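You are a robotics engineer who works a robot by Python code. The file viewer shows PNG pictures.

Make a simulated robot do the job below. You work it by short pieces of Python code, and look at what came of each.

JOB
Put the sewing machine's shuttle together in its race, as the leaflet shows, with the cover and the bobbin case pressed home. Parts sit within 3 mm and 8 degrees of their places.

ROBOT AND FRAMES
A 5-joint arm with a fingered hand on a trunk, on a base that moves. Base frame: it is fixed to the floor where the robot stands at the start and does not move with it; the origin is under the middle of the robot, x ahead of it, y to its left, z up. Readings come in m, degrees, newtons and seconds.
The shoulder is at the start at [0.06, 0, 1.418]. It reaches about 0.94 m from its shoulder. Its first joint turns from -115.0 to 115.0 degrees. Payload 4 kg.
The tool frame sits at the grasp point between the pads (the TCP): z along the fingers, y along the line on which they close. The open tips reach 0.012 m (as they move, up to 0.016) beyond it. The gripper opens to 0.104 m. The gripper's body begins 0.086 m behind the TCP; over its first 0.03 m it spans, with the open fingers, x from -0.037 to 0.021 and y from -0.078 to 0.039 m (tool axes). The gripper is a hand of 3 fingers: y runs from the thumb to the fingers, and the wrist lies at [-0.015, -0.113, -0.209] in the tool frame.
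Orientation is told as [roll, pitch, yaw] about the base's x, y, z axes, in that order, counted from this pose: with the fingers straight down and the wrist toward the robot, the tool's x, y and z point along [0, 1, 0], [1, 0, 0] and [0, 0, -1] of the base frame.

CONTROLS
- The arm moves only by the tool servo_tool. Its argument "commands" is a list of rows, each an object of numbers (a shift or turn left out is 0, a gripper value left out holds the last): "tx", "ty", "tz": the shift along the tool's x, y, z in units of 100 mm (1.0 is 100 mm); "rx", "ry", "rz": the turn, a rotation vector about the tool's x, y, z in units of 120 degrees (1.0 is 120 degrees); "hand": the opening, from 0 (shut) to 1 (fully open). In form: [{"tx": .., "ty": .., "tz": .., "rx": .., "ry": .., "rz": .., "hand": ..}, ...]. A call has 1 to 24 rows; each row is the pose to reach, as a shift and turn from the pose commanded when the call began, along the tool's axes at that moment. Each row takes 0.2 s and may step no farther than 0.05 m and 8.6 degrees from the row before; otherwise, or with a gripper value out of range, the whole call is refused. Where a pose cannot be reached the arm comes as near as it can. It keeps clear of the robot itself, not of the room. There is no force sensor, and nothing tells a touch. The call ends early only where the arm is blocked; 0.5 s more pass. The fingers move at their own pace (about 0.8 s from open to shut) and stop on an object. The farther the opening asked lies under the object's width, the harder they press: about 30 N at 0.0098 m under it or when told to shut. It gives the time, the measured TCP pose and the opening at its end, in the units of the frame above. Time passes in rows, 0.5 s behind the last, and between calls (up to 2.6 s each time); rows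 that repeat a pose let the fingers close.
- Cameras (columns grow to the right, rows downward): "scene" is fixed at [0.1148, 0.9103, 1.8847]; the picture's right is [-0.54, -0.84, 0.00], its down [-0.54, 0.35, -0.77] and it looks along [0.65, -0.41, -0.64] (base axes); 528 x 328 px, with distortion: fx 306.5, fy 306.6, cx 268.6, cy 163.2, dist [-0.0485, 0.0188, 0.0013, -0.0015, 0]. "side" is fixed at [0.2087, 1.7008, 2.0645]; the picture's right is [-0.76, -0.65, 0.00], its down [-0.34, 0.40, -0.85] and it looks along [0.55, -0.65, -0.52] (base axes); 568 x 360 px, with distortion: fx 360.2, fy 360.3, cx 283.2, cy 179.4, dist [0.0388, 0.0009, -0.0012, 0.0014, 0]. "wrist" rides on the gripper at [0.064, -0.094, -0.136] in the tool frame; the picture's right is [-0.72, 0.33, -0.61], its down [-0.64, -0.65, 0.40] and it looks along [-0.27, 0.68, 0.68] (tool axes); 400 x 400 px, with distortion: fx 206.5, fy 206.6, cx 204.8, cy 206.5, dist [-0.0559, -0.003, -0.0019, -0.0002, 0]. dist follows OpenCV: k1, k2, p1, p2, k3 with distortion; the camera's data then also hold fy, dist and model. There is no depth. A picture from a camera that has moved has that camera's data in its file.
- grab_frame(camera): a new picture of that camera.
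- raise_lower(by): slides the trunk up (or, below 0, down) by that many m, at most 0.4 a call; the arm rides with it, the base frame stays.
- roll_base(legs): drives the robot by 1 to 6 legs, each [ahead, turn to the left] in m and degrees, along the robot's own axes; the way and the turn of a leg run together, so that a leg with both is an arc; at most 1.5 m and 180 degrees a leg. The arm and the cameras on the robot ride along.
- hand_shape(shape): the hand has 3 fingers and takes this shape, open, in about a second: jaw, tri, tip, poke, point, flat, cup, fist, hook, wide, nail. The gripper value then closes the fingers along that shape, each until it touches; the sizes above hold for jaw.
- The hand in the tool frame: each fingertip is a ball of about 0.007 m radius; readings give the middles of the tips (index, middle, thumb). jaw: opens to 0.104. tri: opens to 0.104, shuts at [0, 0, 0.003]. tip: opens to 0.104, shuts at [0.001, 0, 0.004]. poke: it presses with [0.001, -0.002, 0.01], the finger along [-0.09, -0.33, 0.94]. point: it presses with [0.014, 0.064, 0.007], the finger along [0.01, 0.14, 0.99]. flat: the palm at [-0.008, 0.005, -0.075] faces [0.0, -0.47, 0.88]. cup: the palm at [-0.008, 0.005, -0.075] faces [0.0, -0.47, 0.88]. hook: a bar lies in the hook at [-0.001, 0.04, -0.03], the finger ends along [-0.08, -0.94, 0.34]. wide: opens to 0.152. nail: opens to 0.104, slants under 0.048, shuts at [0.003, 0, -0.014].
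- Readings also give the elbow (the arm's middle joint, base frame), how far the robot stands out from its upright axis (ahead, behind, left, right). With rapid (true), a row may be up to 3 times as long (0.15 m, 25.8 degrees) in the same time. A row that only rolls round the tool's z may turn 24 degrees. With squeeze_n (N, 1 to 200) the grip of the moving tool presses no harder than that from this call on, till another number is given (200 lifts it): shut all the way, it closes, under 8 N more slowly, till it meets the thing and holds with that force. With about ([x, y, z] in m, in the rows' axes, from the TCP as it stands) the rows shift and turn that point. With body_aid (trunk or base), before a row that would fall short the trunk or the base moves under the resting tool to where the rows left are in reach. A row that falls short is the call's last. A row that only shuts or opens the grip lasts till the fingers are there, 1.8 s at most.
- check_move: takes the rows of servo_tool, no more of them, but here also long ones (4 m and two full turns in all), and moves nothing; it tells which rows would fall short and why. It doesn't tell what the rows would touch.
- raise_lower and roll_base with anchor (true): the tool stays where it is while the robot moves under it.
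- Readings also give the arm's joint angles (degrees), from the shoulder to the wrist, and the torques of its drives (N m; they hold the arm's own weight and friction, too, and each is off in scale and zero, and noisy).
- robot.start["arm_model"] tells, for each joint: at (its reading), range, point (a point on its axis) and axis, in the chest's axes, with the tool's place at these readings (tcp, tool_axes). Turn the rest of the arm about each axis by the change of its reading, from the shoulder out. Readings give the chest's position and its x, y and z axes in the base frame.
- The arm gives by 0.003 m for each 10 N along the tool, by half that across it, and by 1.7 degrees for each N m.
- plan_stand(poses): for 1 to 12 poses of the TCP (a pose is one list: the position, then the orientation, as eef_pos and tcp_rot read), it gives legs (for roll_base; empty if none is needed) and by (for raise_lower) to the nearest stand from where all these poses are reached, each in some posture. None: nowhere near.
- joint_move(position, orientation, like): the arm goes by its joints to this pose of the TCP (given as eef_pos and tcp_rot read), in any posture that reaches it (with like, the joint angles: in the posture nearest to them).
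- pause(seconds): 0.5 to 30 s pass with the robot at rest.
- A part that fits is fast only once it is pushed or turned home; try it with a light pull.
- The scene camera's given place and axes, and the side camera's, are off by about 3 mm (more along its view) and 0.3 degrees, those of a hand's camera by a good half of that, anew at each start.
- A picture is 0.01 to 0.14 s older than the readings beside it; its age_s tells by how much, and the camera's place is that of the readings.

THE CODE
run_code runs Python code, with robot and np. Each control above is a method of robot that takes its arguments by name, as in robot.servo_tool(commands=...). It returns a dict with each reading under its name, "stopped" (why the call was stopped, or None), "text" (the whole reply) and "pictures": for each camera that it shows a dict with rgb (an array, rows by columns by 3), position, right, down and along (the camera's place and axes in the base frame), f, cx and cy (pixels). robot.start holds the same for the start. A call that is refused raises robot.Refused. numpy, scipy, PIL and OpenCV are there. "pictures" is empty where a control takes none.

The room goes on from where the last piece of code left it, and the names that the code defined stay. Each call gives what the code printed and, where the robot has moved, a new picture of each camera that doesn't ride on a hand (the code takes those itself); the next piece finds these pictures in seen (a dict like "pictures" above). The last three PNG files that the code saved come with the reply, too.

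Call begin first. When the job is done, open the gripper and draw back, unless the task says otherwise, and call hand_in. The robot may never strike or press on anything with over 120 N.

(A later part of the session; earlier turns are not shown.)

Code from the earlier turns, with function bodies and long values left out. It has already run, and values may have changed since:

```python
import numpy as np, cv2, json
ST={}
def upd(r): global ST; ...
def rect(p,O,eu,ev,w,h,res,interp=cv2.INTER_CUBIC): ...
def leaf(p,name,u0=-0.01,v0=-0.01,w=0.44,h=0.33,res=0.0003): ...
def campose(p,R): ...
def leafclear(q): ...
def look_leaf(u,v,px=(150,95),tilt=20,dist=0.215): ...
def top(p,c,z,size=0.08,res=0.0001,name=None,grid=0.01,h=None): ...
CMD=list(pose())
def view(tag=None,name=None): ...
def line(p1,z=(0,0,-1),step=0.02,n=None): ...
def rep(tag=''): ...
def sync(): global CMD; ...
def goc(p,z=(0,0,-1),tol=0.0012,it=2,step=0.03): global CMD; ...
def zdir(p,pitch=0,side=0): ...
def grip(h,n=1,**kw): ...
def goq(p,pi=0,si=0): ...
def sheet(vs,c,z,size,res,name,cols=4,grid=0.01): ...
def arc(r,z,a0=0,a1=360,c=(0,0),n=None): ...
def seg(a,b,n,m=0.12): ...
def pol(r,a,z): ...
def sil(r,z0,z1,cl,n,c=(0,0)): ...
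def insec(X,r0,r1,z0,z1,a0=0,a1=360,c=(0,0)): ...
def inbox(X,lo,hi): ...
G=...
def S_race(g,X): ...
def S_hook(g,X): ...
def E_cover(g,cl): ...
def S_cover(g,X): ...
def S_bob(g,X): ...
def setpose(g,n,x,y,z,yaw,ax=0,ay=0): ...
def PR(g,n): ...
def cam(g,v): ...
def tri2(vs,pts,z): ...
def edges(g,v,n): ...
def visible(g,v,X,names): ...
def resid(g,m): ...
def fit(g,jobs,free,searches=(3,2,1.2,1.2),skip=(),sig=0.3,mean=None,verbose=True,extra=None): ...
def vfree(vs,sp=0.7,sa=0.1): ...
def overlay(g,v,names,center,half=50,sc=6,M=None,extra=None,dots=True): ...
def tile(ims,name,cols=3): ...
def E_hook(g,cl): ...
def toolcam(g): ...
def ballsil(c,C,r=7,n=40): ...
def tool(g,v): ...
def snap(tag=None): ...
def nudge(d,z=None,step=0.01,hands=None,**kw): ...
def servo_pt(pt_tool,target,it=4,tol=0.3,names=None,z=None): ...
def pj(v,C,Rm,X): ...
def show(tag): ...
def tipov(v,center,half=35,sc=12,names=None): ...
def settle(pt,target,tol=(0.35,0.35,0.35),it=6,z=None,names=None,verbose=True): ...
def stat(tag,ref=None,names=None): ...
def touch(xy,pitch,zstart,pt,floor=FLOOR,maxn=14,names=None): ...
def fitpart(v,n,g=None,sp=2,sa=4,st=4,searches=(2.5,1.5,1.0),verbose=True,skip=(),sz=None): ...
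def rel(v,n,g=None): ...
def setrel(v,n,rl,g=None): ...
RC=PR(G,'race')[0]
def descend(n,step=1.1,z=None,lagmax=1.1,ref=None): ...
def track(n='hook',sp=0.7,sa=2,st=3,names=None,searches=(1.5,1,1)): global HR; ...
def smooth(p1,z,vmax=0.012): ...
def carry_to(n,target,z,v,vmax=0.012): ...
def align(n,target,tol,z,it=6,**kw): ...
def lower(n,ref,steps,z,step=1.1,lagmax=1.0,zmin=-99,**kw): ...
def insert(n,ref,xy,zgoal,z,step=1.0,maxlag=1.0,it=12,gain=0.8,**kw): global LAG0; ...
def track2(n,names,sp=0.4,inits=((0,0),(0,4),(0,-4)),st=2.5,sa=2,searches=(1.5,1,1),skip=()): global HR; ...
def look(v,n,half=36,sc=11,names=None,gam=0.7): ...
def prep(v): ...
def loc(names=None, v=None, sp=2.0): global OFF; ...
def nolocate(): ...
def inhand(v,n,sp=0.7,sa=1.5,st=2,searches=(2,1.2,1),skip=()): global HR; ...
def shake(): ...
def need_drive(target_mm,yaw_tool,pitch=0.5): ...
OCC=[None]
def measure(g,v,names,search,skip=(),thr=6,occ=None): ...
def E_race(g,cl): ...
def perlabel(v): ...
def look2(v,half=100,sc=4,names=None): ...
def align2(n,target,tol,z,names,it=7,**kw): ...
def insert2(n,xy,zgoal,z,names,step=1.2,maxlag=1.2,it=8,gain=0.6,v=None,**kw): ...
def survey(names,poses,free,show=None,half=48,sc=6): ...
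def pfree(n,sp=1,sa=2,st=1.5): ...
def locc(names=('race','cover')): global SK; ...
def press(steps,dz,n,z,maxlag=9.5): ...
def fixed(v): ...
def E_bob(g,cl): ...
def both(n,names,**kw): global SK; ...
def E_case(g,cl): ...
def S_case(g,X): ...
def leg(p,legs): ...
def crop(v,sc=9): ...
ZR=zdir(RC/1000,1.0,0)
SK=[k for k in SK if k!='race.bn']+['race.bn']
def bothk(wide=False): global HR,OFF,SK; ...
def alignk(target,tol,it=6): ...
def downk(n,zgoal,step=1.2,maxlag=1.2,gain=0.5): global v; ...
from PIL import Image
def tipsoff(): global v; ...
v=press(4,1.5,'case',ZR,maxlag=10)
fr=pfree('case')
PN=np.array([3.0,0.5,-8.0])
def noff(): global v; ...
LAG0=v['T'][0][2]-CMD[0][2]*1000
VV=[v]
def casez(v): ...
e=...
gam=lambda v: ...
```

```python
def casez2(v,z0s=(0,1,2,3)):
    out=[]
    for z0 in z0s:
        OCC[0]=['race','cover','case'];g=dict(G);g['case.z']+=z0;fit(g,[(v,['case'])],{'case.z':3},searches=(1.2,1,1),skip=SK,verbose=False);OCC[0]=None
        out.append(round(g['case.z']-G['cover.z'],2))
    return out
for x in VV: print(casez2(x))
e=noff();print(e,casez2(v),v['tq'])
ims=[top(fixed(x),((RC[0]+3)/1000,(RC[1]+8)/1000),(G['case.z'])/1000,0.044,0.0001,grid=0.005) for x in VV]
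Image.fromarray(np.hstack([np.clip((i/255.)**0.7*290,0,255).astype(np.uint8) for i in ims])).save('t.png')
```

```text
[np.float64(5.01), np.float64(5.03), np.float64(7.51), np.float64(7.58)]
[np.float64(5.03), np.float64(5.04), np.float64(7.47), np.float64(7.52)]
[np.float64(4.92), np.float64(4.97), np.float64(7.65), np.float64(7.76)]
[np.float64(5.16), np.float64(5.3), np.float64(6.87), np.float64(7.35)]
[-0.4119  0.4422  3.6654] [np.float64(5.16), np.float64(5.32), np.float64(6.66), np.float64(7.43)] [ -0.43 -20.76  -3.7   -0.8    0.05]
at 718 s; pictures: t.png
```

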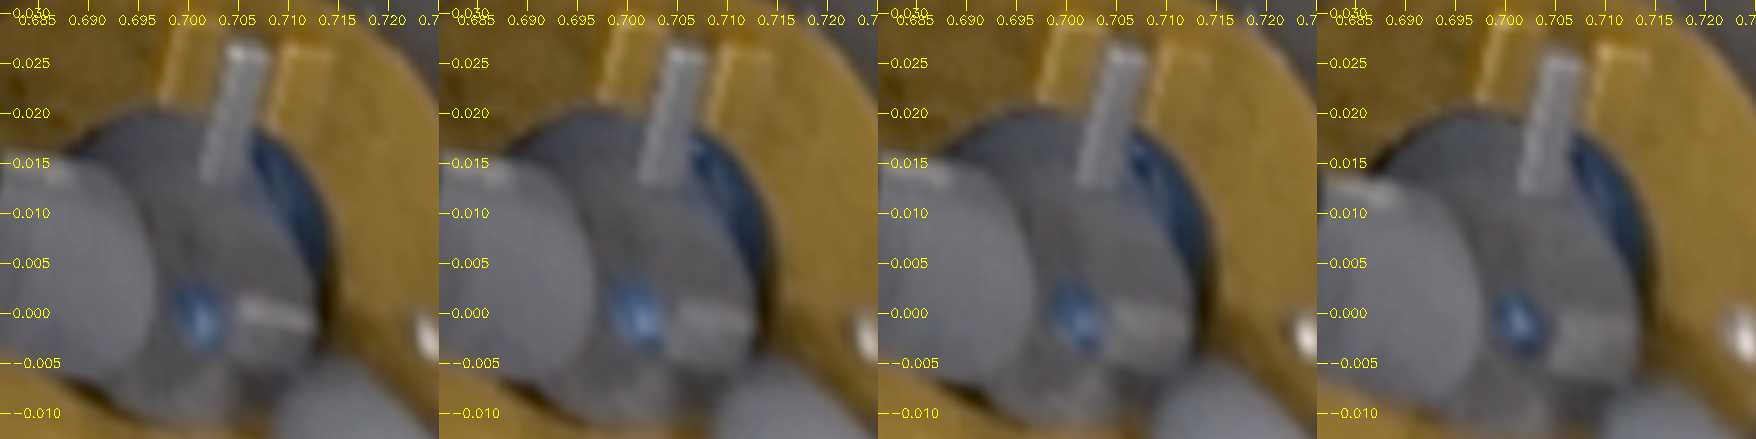

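```python
def st(tag):
    e=noff();print(tag,np.round(e,2),'lag',round(v['T'][0][2]-CMD[0][2]*1000-LAG0,2),v['tq'],ST['opening'],ST['eef_pos']);return v
W=[]
for i in range(2):
    nudge([0,0,1.0],ZR);W.append(st('up'))
for i in range(4):
    nudge([0,0,-1.0],ZR);W.append(st('down'))
    if v['T'][0][2]-CMD[0][2]*1000-LAG0>0.8: break
def strip(W,name='t.png'):
    ims=[top(fixed(x),((RC[0]+3)/1000,(RC[1]+10)/1000),(G['case.z'])/1000,0.026,0.0001,grid=0.005,h=0.042) for x in W]
    Image.fromarray(np.hstack([np.clip((i/255.)**0.7*290,0,255).astype(np.uint8) for i in ims])).save(name)
strip([VV[0]]+W)
```

```text
up [-0.61  0.56  4.72] lag 0.09 [  0.16 -20.76  -4.09  -0.82   0.06] 0.0173 [0.702, -0.0018, 0.8627]
up [-0.44  0.35  5.26] lag -0.37 [ -0.04 -20.95  -3.64  -0.77   0.09] 0.0173 [0.7024, -0.0033, 0.8647]
down [-0.39  0.19  3.93] lag -0.7 [ -0.35 -20.02  -4.    -1.     0.09] 0.0173 [0.7027, -0.0035, 0.8624]
down [-0.37  0.24  3.05] lag -0.58 [ -0.15 -20.55  -4.03  -1.04   0.03] 0.0173 [0.7018, -0.003, 0.8622]
down [-0.34  0.2   2.99] lag 0.36 [ -0.27 -20.75  -4.19  -0.93   0.04] 0.0173 [0.7018, -0.003, 0.8621]
down [-0.08 -0.19  1.27] lag -0.36 [ -0.1  -19.94  -4.07  -0.83   0.11] 0.0173 [0.7029, -0.002, 0.8598]
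at 721 s; pictures: scene, side, t.png
```

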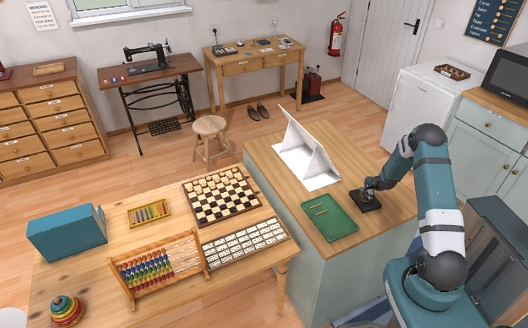

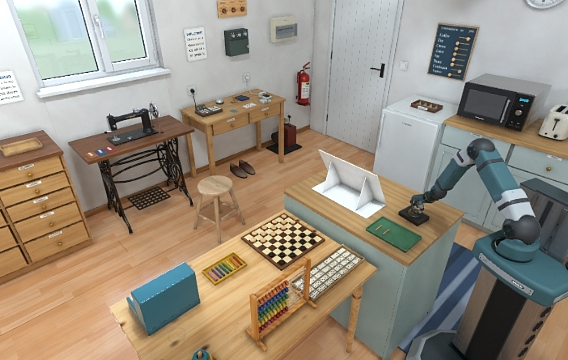

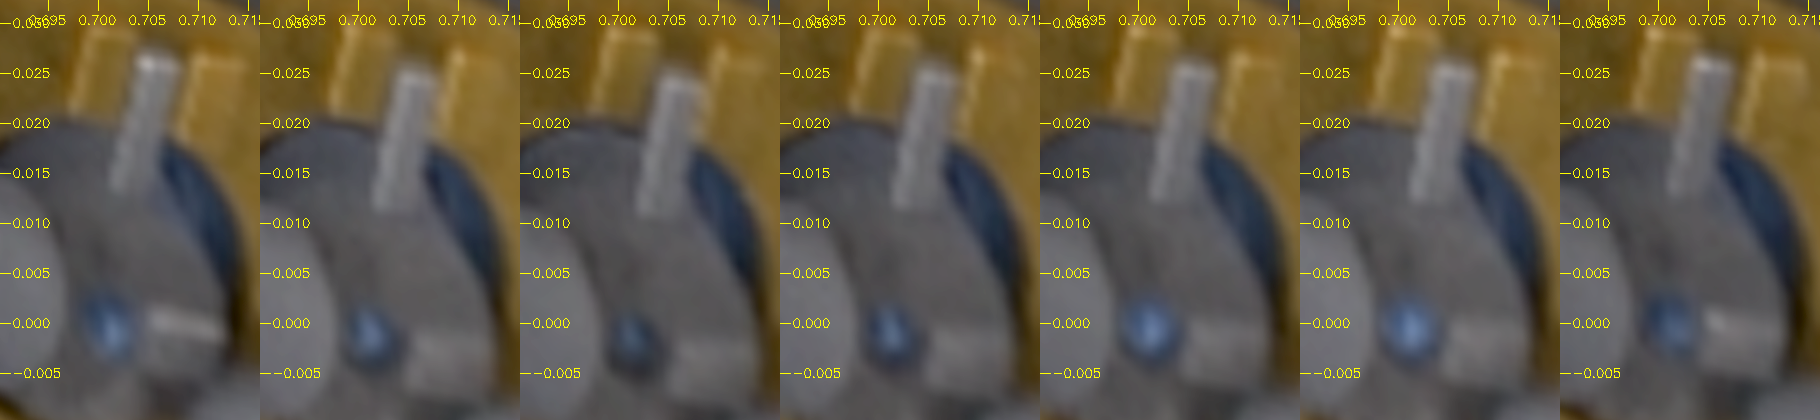

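```python
W=[v]
nudge([0,0,-0.7],ZR);W.append(st('down'))
for i in range(4):
    nudge([0,0,1.0],ZR);W.append(st('up'))
strip([VV[0]]+W)
```

```text
down [-0.24 -0.07  1.13] lag 0.19 [ -0.69 -19.58  -3.68  -0.72   0.13] 0.0178 [0.7028, -0.0019, 0.8596]
up [-0.2   0.07  1.21] lag -0.72 [  0.05 -19.75  -4.18  -0.8    0.07] 0.0178 [0.7029, -0.0018, 0.8597]
up [-0.27 -0.79  2.76] lag -0.16 [ -0.06 -21.18  -4.29  -1.05   0.07] 0.0178 [0.7009, -0.005, 0.8626]
up [-0.08  0.13  3.87] lag -0.06 [ -0.18 -20.63  -3.95  -0.83   0.09] 0.0178 [0.7021, -0.0028, 0.8612]
up [ 0.27 -0.23  4.55] lag -0.38 [  0.25 -20.79  -3.86  -0.8    0.09] 0.0178 [0.7025, -0.0036, 0.8636]
at 723 s; pictures: scene, side, t.png
```

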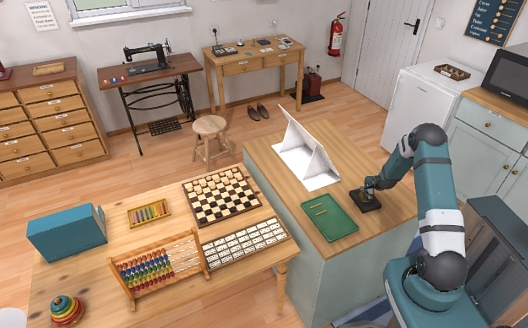

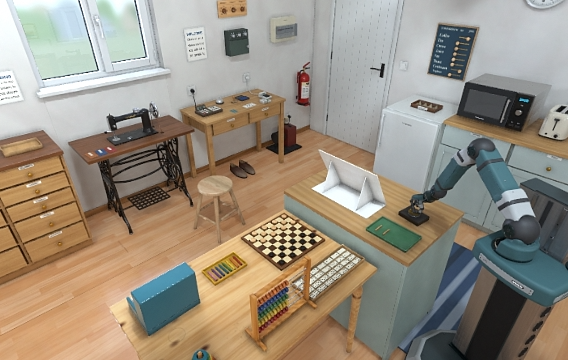

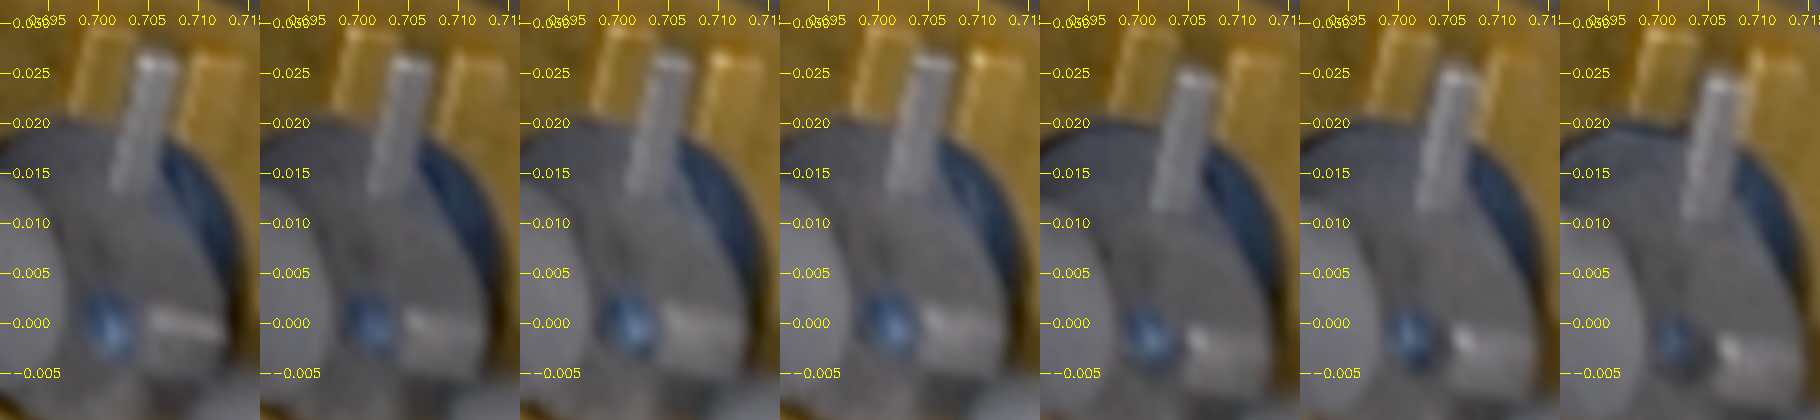

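```python
for i in range(5):
    nudge([0,0,-1.0],ZR);st('down')
    if noff()[2]<1.3 and v['tq'][3]>-0.8: break
grip(0.22,4);st('open')
def centre(zt=0.3,n=3):
    for i in range(n):
        e=noff()
        if np.linalg.norm(e[:2])<0.55 and abs(e[2]-zt)<0.5: break
        nudge(0.8*(np.array([0,0,zt])-e),ZR)
    print('centred',np.round(noff(),2))
def pulltest(sq,n):
    global LAG0
    centre()
    grip(0.0,10,squeeze_n=sq);upd(robot.pause(seconds=0.8));noff();LAG0=v['T'][0][2]-CMD[0][2]*1000
    W=[st('closed')]
    for i in range(n):
        nudge([0,0,1.0],ZR);W.append(st('up'))
    strip([VV[0]]+W);return W
W=pulltest(2,4)
```

```text
down [ 0.01 -0.1   3.46] lag -0.47 [ -0.31 -20.16  -4.21  -0.98   0.04] 0.0178 [0.7013, -0.0042, 0.862]
down [-0.2  -0.09  1.79] lag -1.14 [ -0.38 -20.33  -3.69  -0.86   0.11] 0.0178 [0.7019, -0.0031, 0.8594]
down [-0.48  0.14  1.43] lag -0.5 [ -0.49 -20.72  -3.76  -0.79   0.09] 0.0178 [0.7023, -0.0027, 0.8598]
down [ 0.26 -0.3   1.27] lag 0.35 [ -0.6  -18.86  -3.71  -0.72   0.07] 0.0179 [0.7027, -0.0038, 0.8606]
open [ 0.48 -0.61  0.11] lag -0.82 [ -0.29 -20.79  -3.97  -0.85   0.06] 0.023 [0.7027, -0.004, 0.8593]
centred [-0.44 -0.01  0.35]
closed [-0.38 -0.07  0.73] lag 0.03 [ -0.3  -20.72  -4.13  -0.88   0.09] 0.017 [0.7018, -0.0027, 0.8586]
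up [-0.22  1.2   2.19] lag 0.49 [ -0.47 -21.    -3.88  -0.81   0.13] 0.017 [0.7013, -0.002, 0.8608]
up [-0.23  0.97  2.72] lag 0.01 [ -0.22 -20.63  -4.06  -0.88   0.1 ] 0.017 [0.7024, -0.0028, 0.8613]
up [-0.05  0.81  3.84] lag 0.14 [ -0.37 -20.9   -3.86  -0.85   0.06] 0.017 [0.7026, -0.0042, 0.8625]
up [-0.05  0.75  4.76] lag 0.05 [ -0.31 -20.81  -3.84  -0.78   0.09] 0.017 [0.7016, -0.0032, 0.8635]
at 733 s; pictures: scene, side, t.png
```

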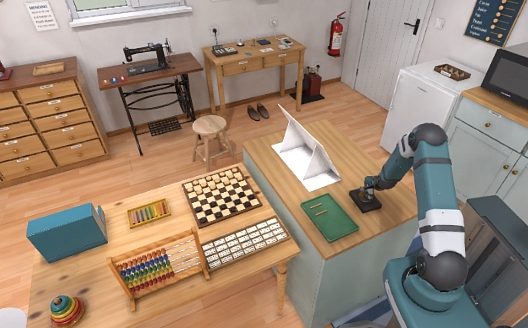

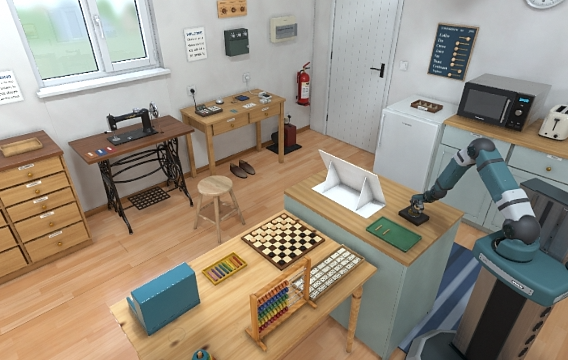

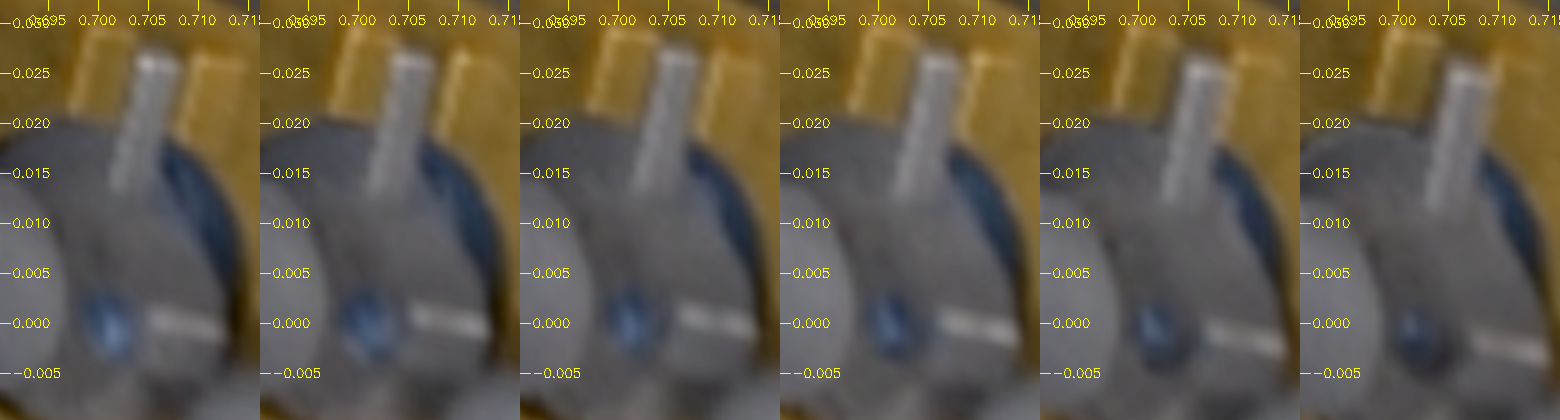

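```python
for i in range(6):
    e=noff();nudge([0.4*(-0.3-e[0]),0.4*(0-e[1]),-1.0],ZR);st('down')
    e=noff()
    if e[2]<0.9 or v['tq'][3]>-0.74: break
grip(0.22,4);st('open')
nudge([0,0,6],ZR,step=0.003);nudge([0,0,34],ZR,step=0.008)
upd(robot.hand_shape(shape='tip'));grip(0.34,5,squeeze_n=40);upd(robot.pause(seconds=0.5))
ft=np.array(ST['fingertips'])*1000;print(ft,ST['opening'])
v=locc(('race','cover'))
g=dict(G);OCC[0]=['race','cover','case'];fit(g,[(v,['case'])],{'case.x':1,'case.y':1,'case.z':1,'case.a':3},searches=(1.5,1,1),skip=SK,verbose=False);OCC[0]=None
print(np.round(PR(g,'case')[0]-PR(G,'cover')[0],2),g['case.a']-G['race.a'])
look2(v,half=60,sc=7,names=['race','cover','case'])
```

```text
down [-0.56  1.1   4.21] lag 0.51 [ -0.26 -20.41  -4.39  -0.89   0.08] 0.017 [0.7013, -0.0027, 0.8629]
down [-0.79 -0.09  2.88] lag 0.17 [ -0.06 -20.9   -4.4   -0.94   0.09] 0.0168 [0.7006, -0.0036, 0.8617]
down [-0.55 -0.32  1.51] lag -0.19 [ -0.14 -20.67  -4.19  -0.95   0.07] 0.0168 [0.6994, -0.0045, 0.8594]
down [-0.53 -0.33  0.5 ] lag -0.2 [ -0.04 -20.35  -4.08  -1.04   0.07] 0.0168 [0.7019, -0.0043, 0.8604]
open [-0.58 -0.29  0.55] lag -0.15 [ -0.46 -20.53  -4.03  -0.9    0.11] 0.0223 [0.7019, -0.0043, 0.8605]
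[[  0.2  25.1   4.5]
 [ -9.1  -4.1 -47. ]
 [ -0.5 -24.7   3.4]] 0.0352
[-0.03 -0.37  4.5 ] 1.2346297501775894
at 743 s; pictures: scene, side, o.png
```

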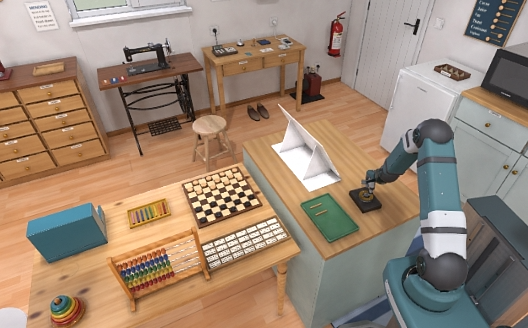

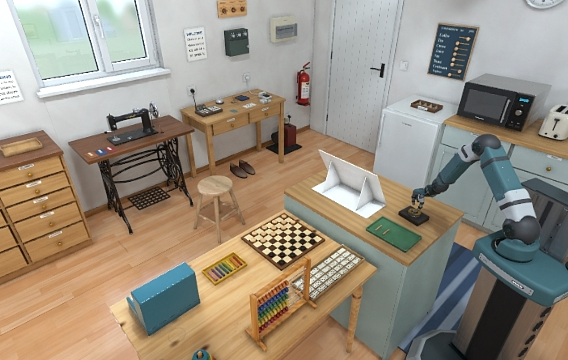

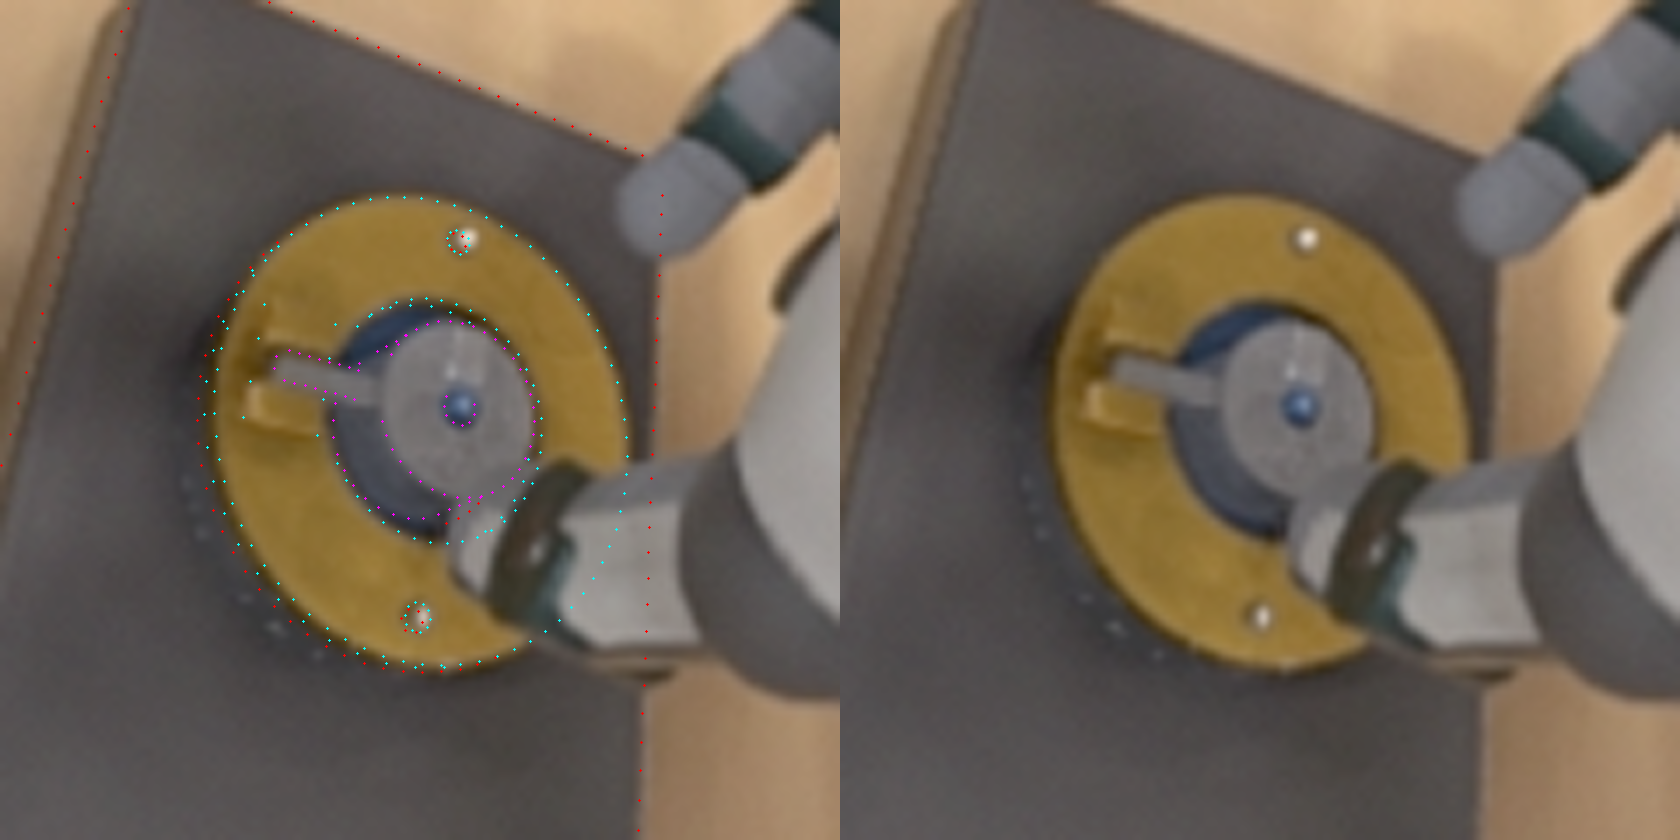

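```python
PIN=np.array([0,0.7,12.5])
def tipsoff(n):
    global v
    v=locc(('race','cover','case'));p,R=v['T'];return p+R@PIN-PR(G,n)[0]
for zt in (12,7,4):
    e=tipsoff('cover');print(np.round(e,2))
    nudge(np.array([0,0,zt])-e,ZR,step=0.004)
e=tipsoff('cover');print(np.round(e,2),v['tq'])
base=v['tq'].copy();LAG0=v['T'][0][2]-CMD[0][2]*1000
v=press(10,1.5,'cover',ZR,maxlag=9)
print(np.array(ST['fingertips'])*1000)
look2(v,half=50,sc=8,names=['race','cover','case'])
nudge([0,0,12],ZR,step=0.003);nudge([0,0,16],ZR,step=0.008)
```

```text
[-0.75 -3.85 24.76]
[-0.68  0.98 12.61]
[-0.03 -0.07  6.64]
[ 0.02 -0.12  3.81] [ -0.33 -19.8   -4.11  -1.     0.14]
tips [ 0.07 -1.08  5.89] lag 0.74 ~N 2 dtq [ 0.31 -0.92  0.06  0.18 -0.07] cover z 2.99 open 0.0352 pitch -1.1
tips [ 0.12 -1.49  4.07] lag 0.42 ~N 1 dtq [ 0.08 -0.09 -0.42  0.06 -0.07] cover z 3.1 open 0.0352 pitch -1.1
tips [ 0.1  -1.55  3.81] lag 1.66 ~N 6 dtq [-0.1   0.36  0.41  0.53 -0.09] cover z 3.07 open 0.0352 pitch -1.1
tips [ 1.21 -2.61  2.9 ] lag 2.26 ~N 8 dtq [ 0.06  1.71  0.51  0.62 -0.1 ] cover z 3.35 open 0.0356 pitch -0.9
tips [ 0.92 -1.63  2.92] lag 3.78 ~N 13 dtq [-0.12  3.99  1.49  0.71 -0.16] cover z 2.96 open 0.038 pitch -0.9
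tips [ 1.32 -1.54  3.2 ] lag 5.55 ~N 19 dtq [-0.48  5.59  2.11  1.22 -0.16] cover z 3.12 open 0.034 pitch -0.8
tips [ 1.54 -1.85  2.95] lag 6.81 ~N 23 dtq [-0.25  6.99  2.75  1.66 -0.14] cover z 3.12 open 0.0378 pitch -0.9
tips [ 1.69 -1.44  3.38] lag 8.73 ~N 29 dtq [-0.9   8.4   3.33  2.08 -0.2 ] cover z 2.84 open 0.0376 pitch -0.8
tips [ 2.48 -1.78  3.31] lag 10.16 ~N 34 dtq [-1.23 10.53  4.5   2.41 -0.2 ] cover z 2.91 open 0.0376 pitch -0.7
[[ -0.1  25.1   4.2]
 [ -9.5  -4.7 -47.3]
 [ -0.5 -26.    2.1]]
at 753 s; pictures: scene, side, o.png
```

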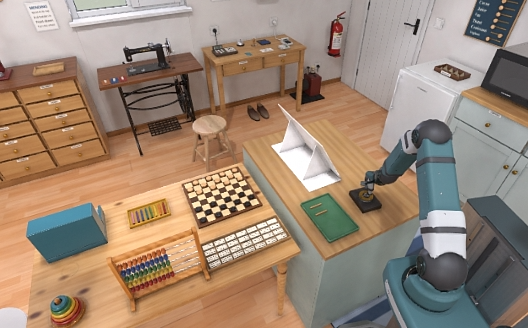

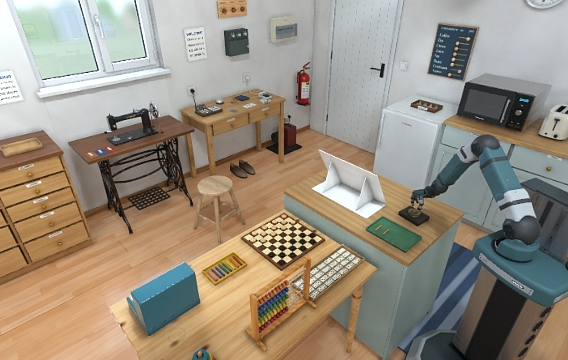

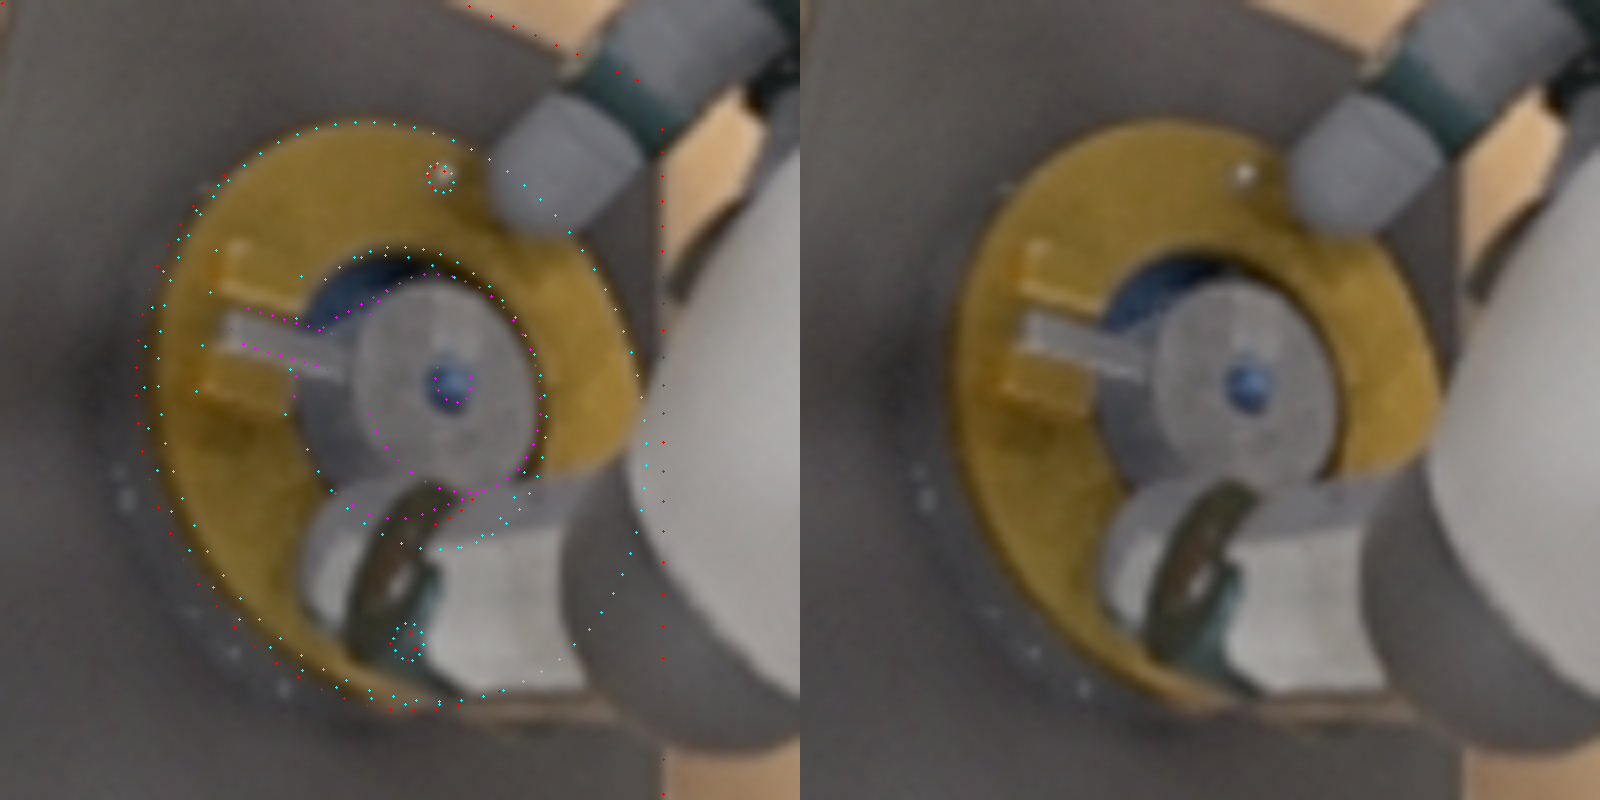

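```python
grip(0.02,5,squeeze_n=40);upd(robot.pause(seconds=1.0))
ft=np.array(ST['fingertips'])*1000;print(ft,ST['opening'])
mid=(ft[0]+ft[2])/2;PIN=np.array([mid[0],mid[1]+0.5,12.5])
for zt in (9,5,3):
    e=tipsoff('case');print(np.round(e,2))
    nudge(np.array([-0.3,0.2,zt])-e,ZR,step=0.004)
e=tipsoff('case');print(np.round(e,2),v['tq'])
base=v['tq'].copy();LAG0=v['T'][0][2]-CMD[0][2]*1000
v=press(11,1.5,'case',ZR,maxlag=11.5)
upd(robot.pause(seconds=1.0))
print(np.array(ST['fingertips'])*1000)
look2(v,half=50,sc=8,names=['race','cover','case'])
nudge([0,0,14],ZR,step=0.003);nudge([0,0,18],ZR,step=0.008)
```

```text
[[  1.    8.3   3.9]
 [ -9.5  -4.7 -47.3]
 [  0.   -9.2   2.7]] 0.0029
[ 0.    0.21 13.57]
[-0.61  0.54  9.89]
[ 0.06 -0.14  3.91]
[ 0.04 -0.11  2.9 ] [ -0.18 -20.28  -4.26  -0.94   0.03]
tips [ 1.39 -1.07  8.86] lag -0.47 ~N -2 dtq [-0.57 -0.04 -0.05  0.    0.08] case z 6.35 open 0.0029 pitch -1.1
tips [ 0.9  -1.15  8.16] lag 0.34 ~N 1 dtq [0.17 1.25 0.19 0.02 0.04] case z 6.12 open 0.0029 pitch -1.1
tips [ 1.1  -0.68  9.17] lag 2.85 ~N 9 dtq [-0.06  3.11  1.64  0.94 -0.04] case z 7.78 open 0.0008 pitch -1.1
tips [ 1.2  -0.23  8.57] lag 3.74 ~N 12 dtq [-0.11  5.07  2.34  1.3  -0.11] case z 7.57 open 0.0044 pitch -1.3
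tips [ 2.49 -1.92  8.07] lag 4.74 ~N 16 dtq [-0.77  6.37  3.52  1.92 -0.11] case z 7.98 open 0.0049 pitch -1.4
tips [ 2.19 -1.67  8.04] lag 6.21 ~N 21 dtq [ 0.46  6.87  3.76  2.3  -0.22] case z 8.19 open 0.0001 pitch -1.6
tips [ 2.8  -1.53  8.76] lag 8.44 ~N 28 dtq [-0.24  9.64  5.53  2.94 -0.22] case z 7.79 open 0.0002 pitch -1.6
tips [ 2.91 -1.75  8.58] lag 9.75 ~N 33 dtq [-0.29 12.09  6.24  3.76 -0.36] case z 7.54 open 0.0066 pitch -1.6
tips [ 4.   -2.41  9.08] lag 11.75 ~N 39 dtq [-0.41 14.95  7.84  4.48 -0.39] case z 7.74 open 0.0028 pitch -1.7
[[  0.5   8.6   4.4]
 [ -9.2  -3.8 -47.3]
 [  0.   -9.4   1.6]]
at 770 s; pictures: scene, side, o.png
```

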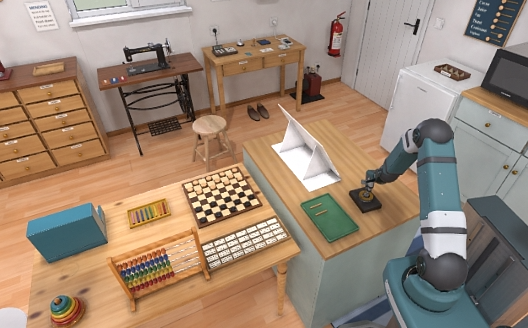

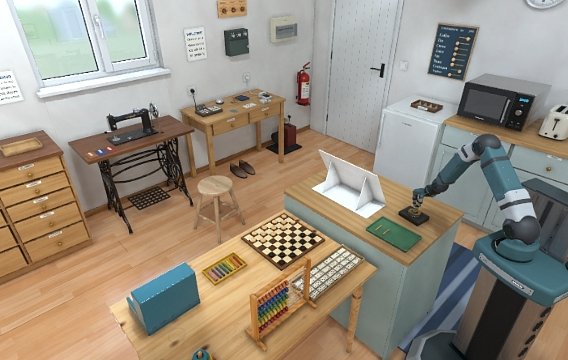

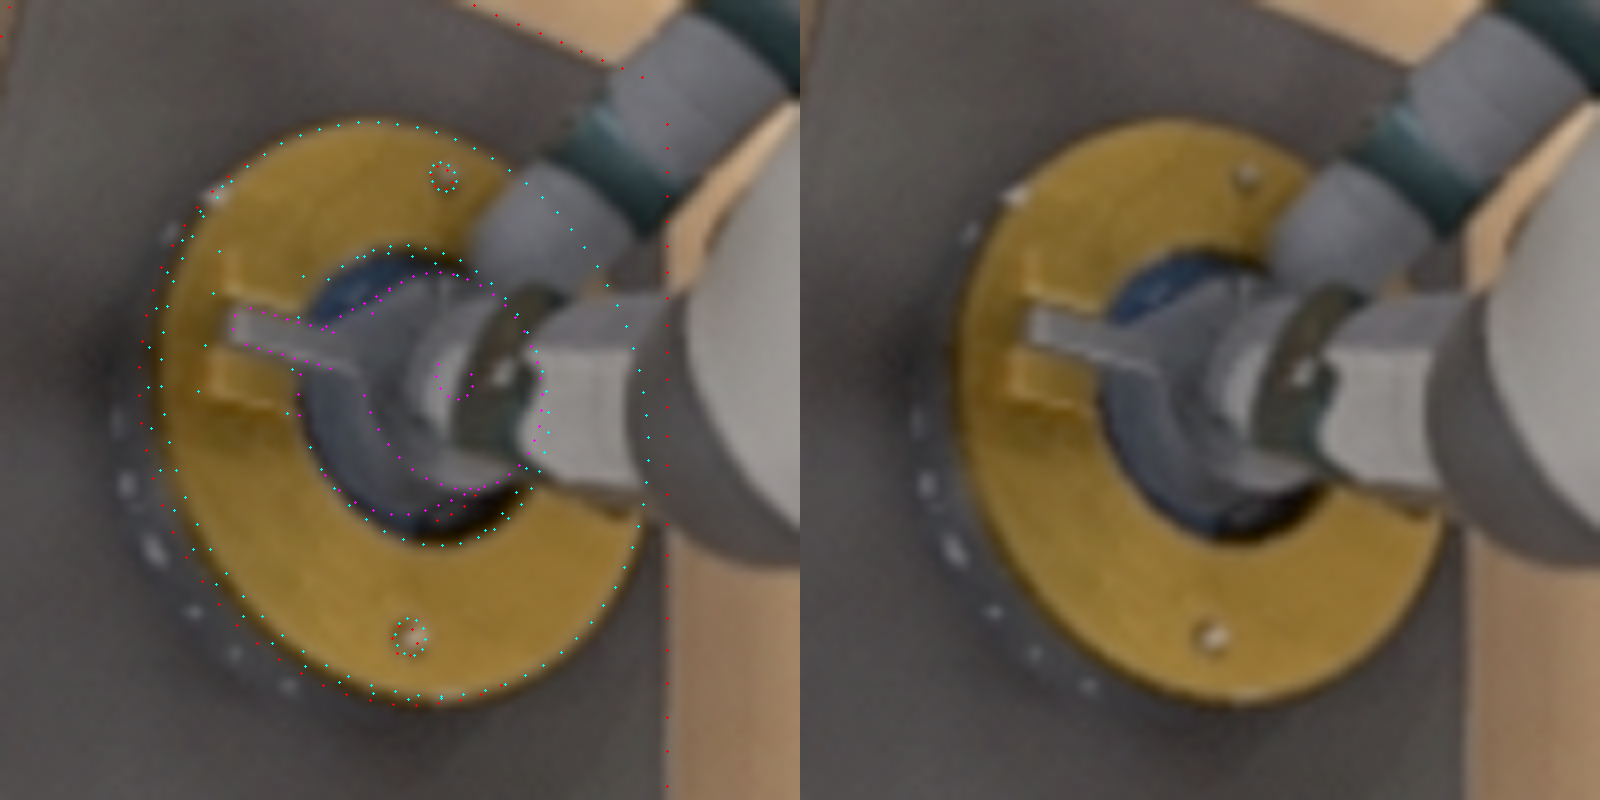

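```python
fr=pfree('case')
vs=survey(['race','cover','case'],[((25,-50,34),0,0),((-65,-20,28),12,0),((-20,-45,32),0,-12)],fr,half=44,sc=7)
print('case-cover',np.round(PR(G,'case')[0]-PR(G,'cover')[0],2))
goq(tuple((RC+np.array([2.5,-4,40]))/1000),1.0,0)
upd(robot.hand_shape(shape='nail'));grip(0.24,5,squeeze_n=2);upd(robot.pause(seconds=0.5))
for zt in (16,8,4,2):
    e=noff();print(np.round(e,2),v['tq'])
    nudge(np.array([0,0,zt])-e,ZR,step=0.005)
W=pulltest(2,3)
```

```text
n 724 med|r| 0.081
case.x=700.61±0.05, case.y=0.19±0.07, case.z=865.72±0.11, case.a=75.60±0.21, case.tx=0.52±0.31, case.ty=0.48±0.39
cover to race [ 0.4  -1.    2.84] dyaw 0.46 tilt 0 0
case to race [ 0.49 -1.11  7.9 ] dyaw -0.24 tilt 0.52 0.48
case-cover [ 0.08 -0.12  5.06]
[-0.22  0.77 40.8 ] [ -0.31 -20.1   -4.33  -0.9    0.08]
[ 0.85  0.24 15.01] [ -0.1  -20.54  -3.63  -0.9    0.09]
[ 0.05 -0.48  7.33] [ -0.23 -20.9   -3.91  -0.94   0.06]
[-0.58 -0.06  3.97] [ -0.23 -20.73  -4.01  -0.9    0.09]
centred [ 0.37 -0.4   0.81]
closed [ 0.21 -0.35  1.19] lag -0.02 [ -0.49 -19.22  -2.81  -0.35   0.01] 0.0175 [0.7015, -0.0033, 0.8606]
up [ 0.3  -0.45  1.16] lag -1.05 [ -0.31 -19.81  -3.46  -0.64   0.06] 0.0175 [0.7015, -0.0033, 0.8607]
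up [ 0.37 -0.54  1.41] lag -1.8 [  0.01 -21.05  -3.85  -0.94   0.02] 0.0174 [0.702, -0.0038, 0.8605]
up [ 0.69 -0.9   3.26] lag -0.95 [ -0.36 -20.4   -3.82  -0.61   0.06] 0.0168 [0.7025, -0.0045, 0.8624]
at 791 s; pictures: scene, side, o.png, t.png
```

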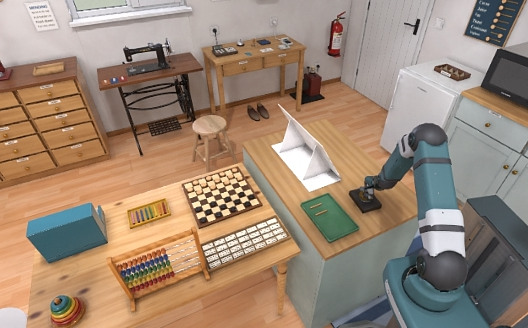

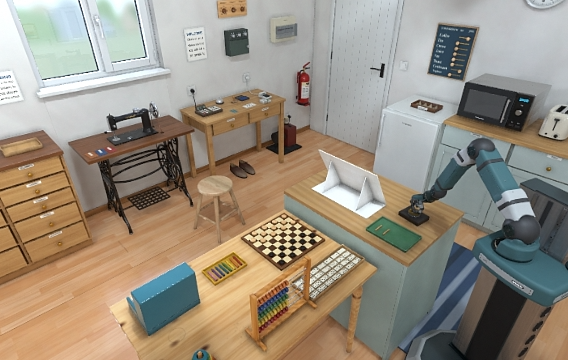

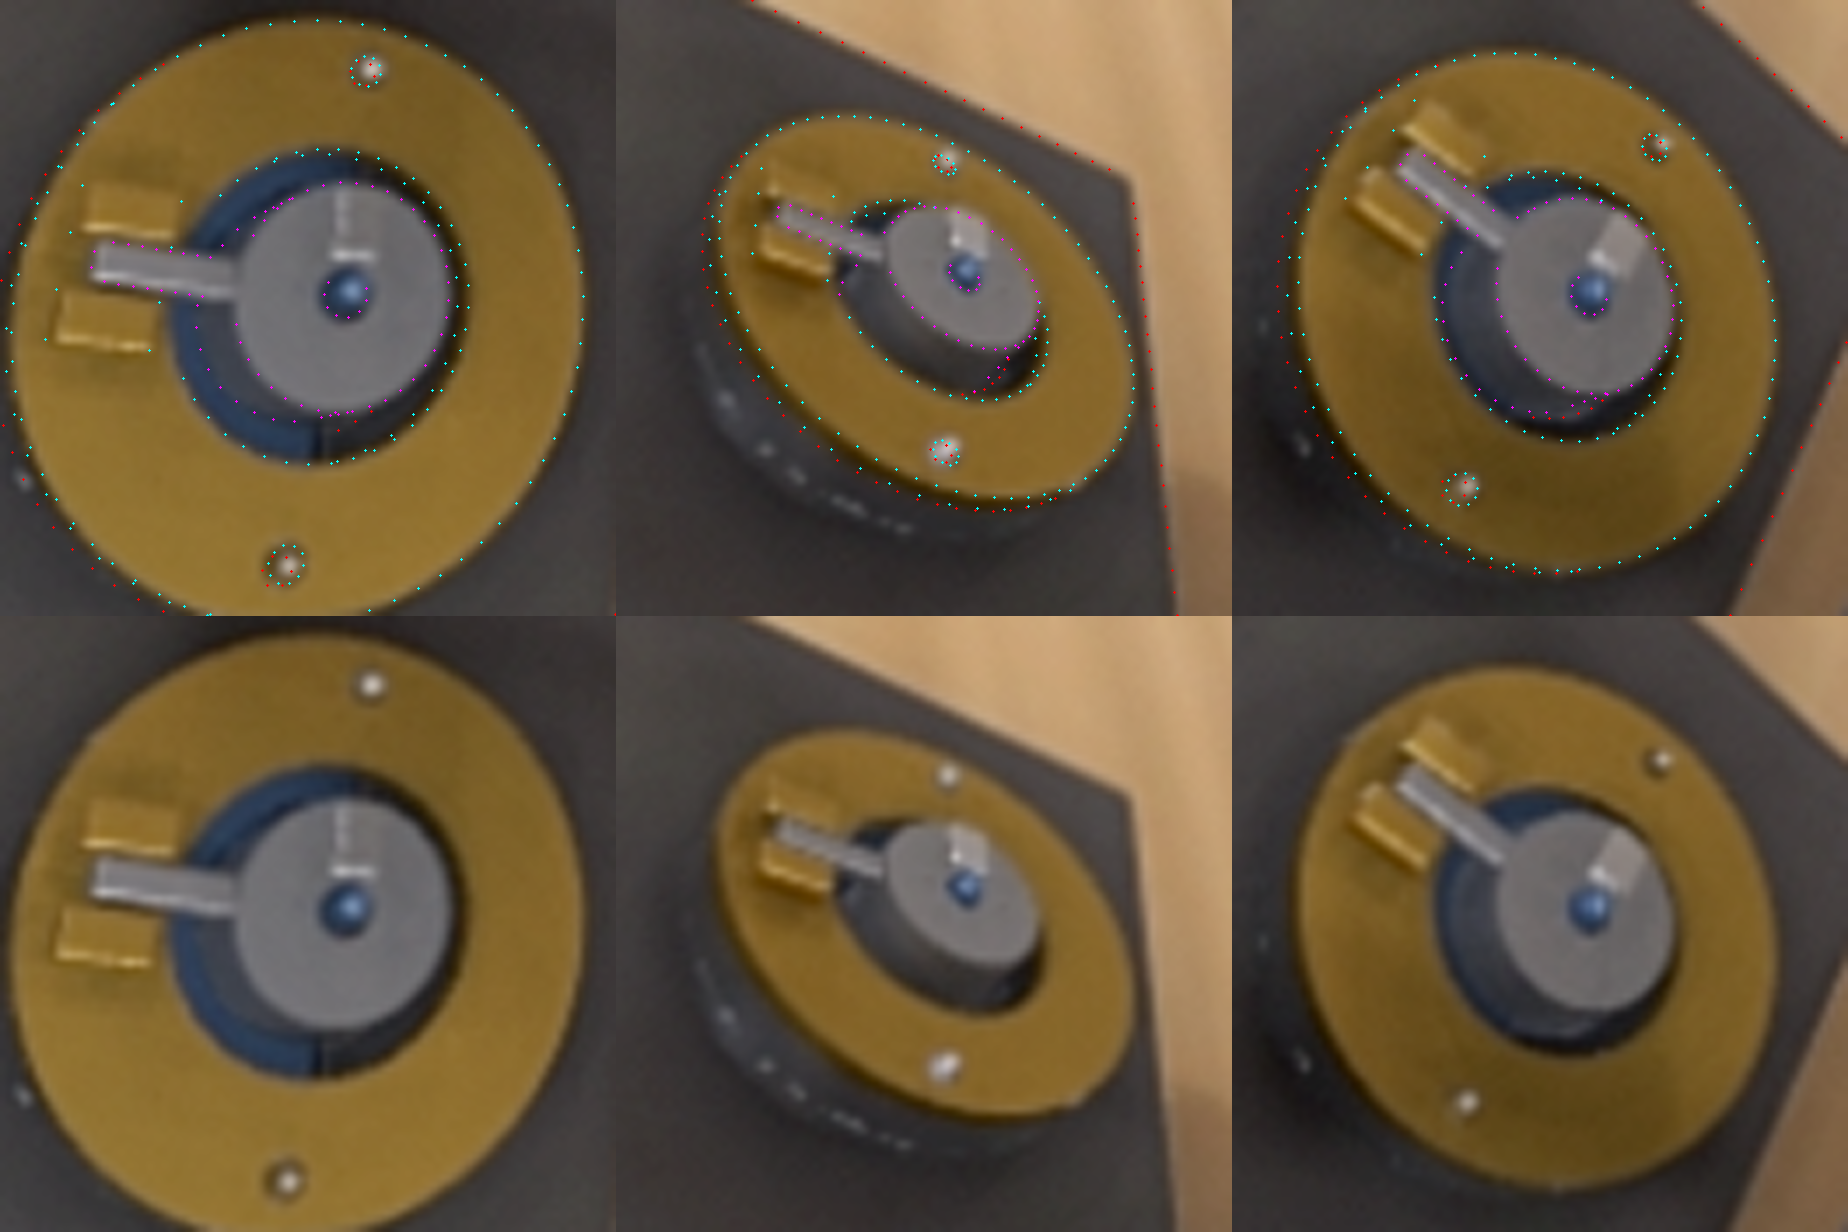

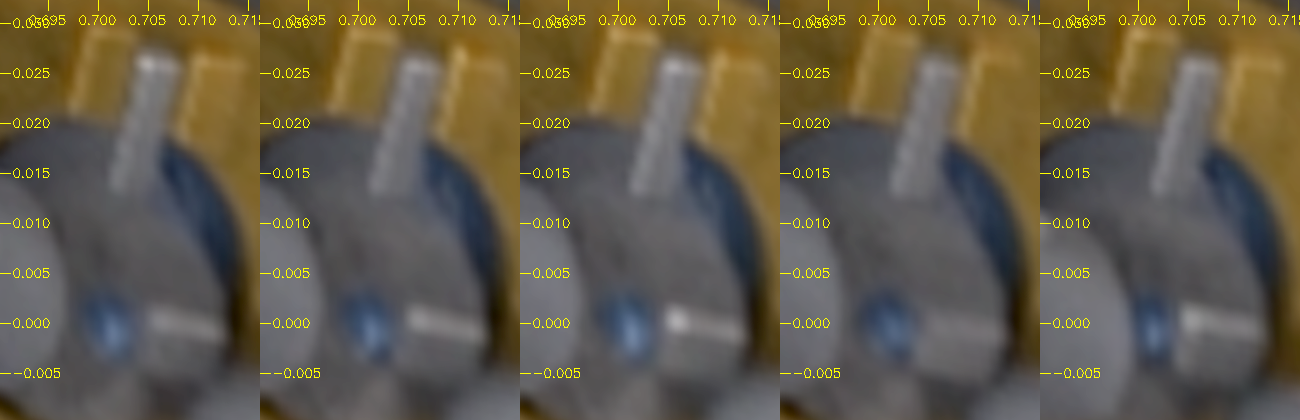

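```python
W2=[W[0],W[-1]]
for i in range(3):
    nudge([0,0,1.0],ZR);W2.append(st('up'));print(casez2(v,(0,1)))
strip([VV[0]]+W2)
look2(v,half=44,sc=9,names=['race','cover','case'])
```

```text
up [ 0.54 -0.91  4.17] lag -1.03 [ -0.35 -20.05  -4.25  -0.88   0.09] 0.011 [0.7024, -0.0046, 0.8628]
[np.float64(3.97), np.float64(6.6)]
up [ 0.33 -0.67  5.31] lag -0.9 [ -0.3  -20.11  -4.15  -0.86   0.14] 0.0003 [0.7019, -0.004, 0.8644]
[np.float64(4.33), np.float64(4.34)]
up [ 0.31 -0.64  6.3 ] lag -0.91 [ -0.42 -20.68  -3.98  -0.85   0.06] 0.0003 [0.7019, -0.0034, 0.8657]
[np.float64(4.32), np.float64(4.32)]
at 795 s; pictures: scene, side, t.png, o.png
```

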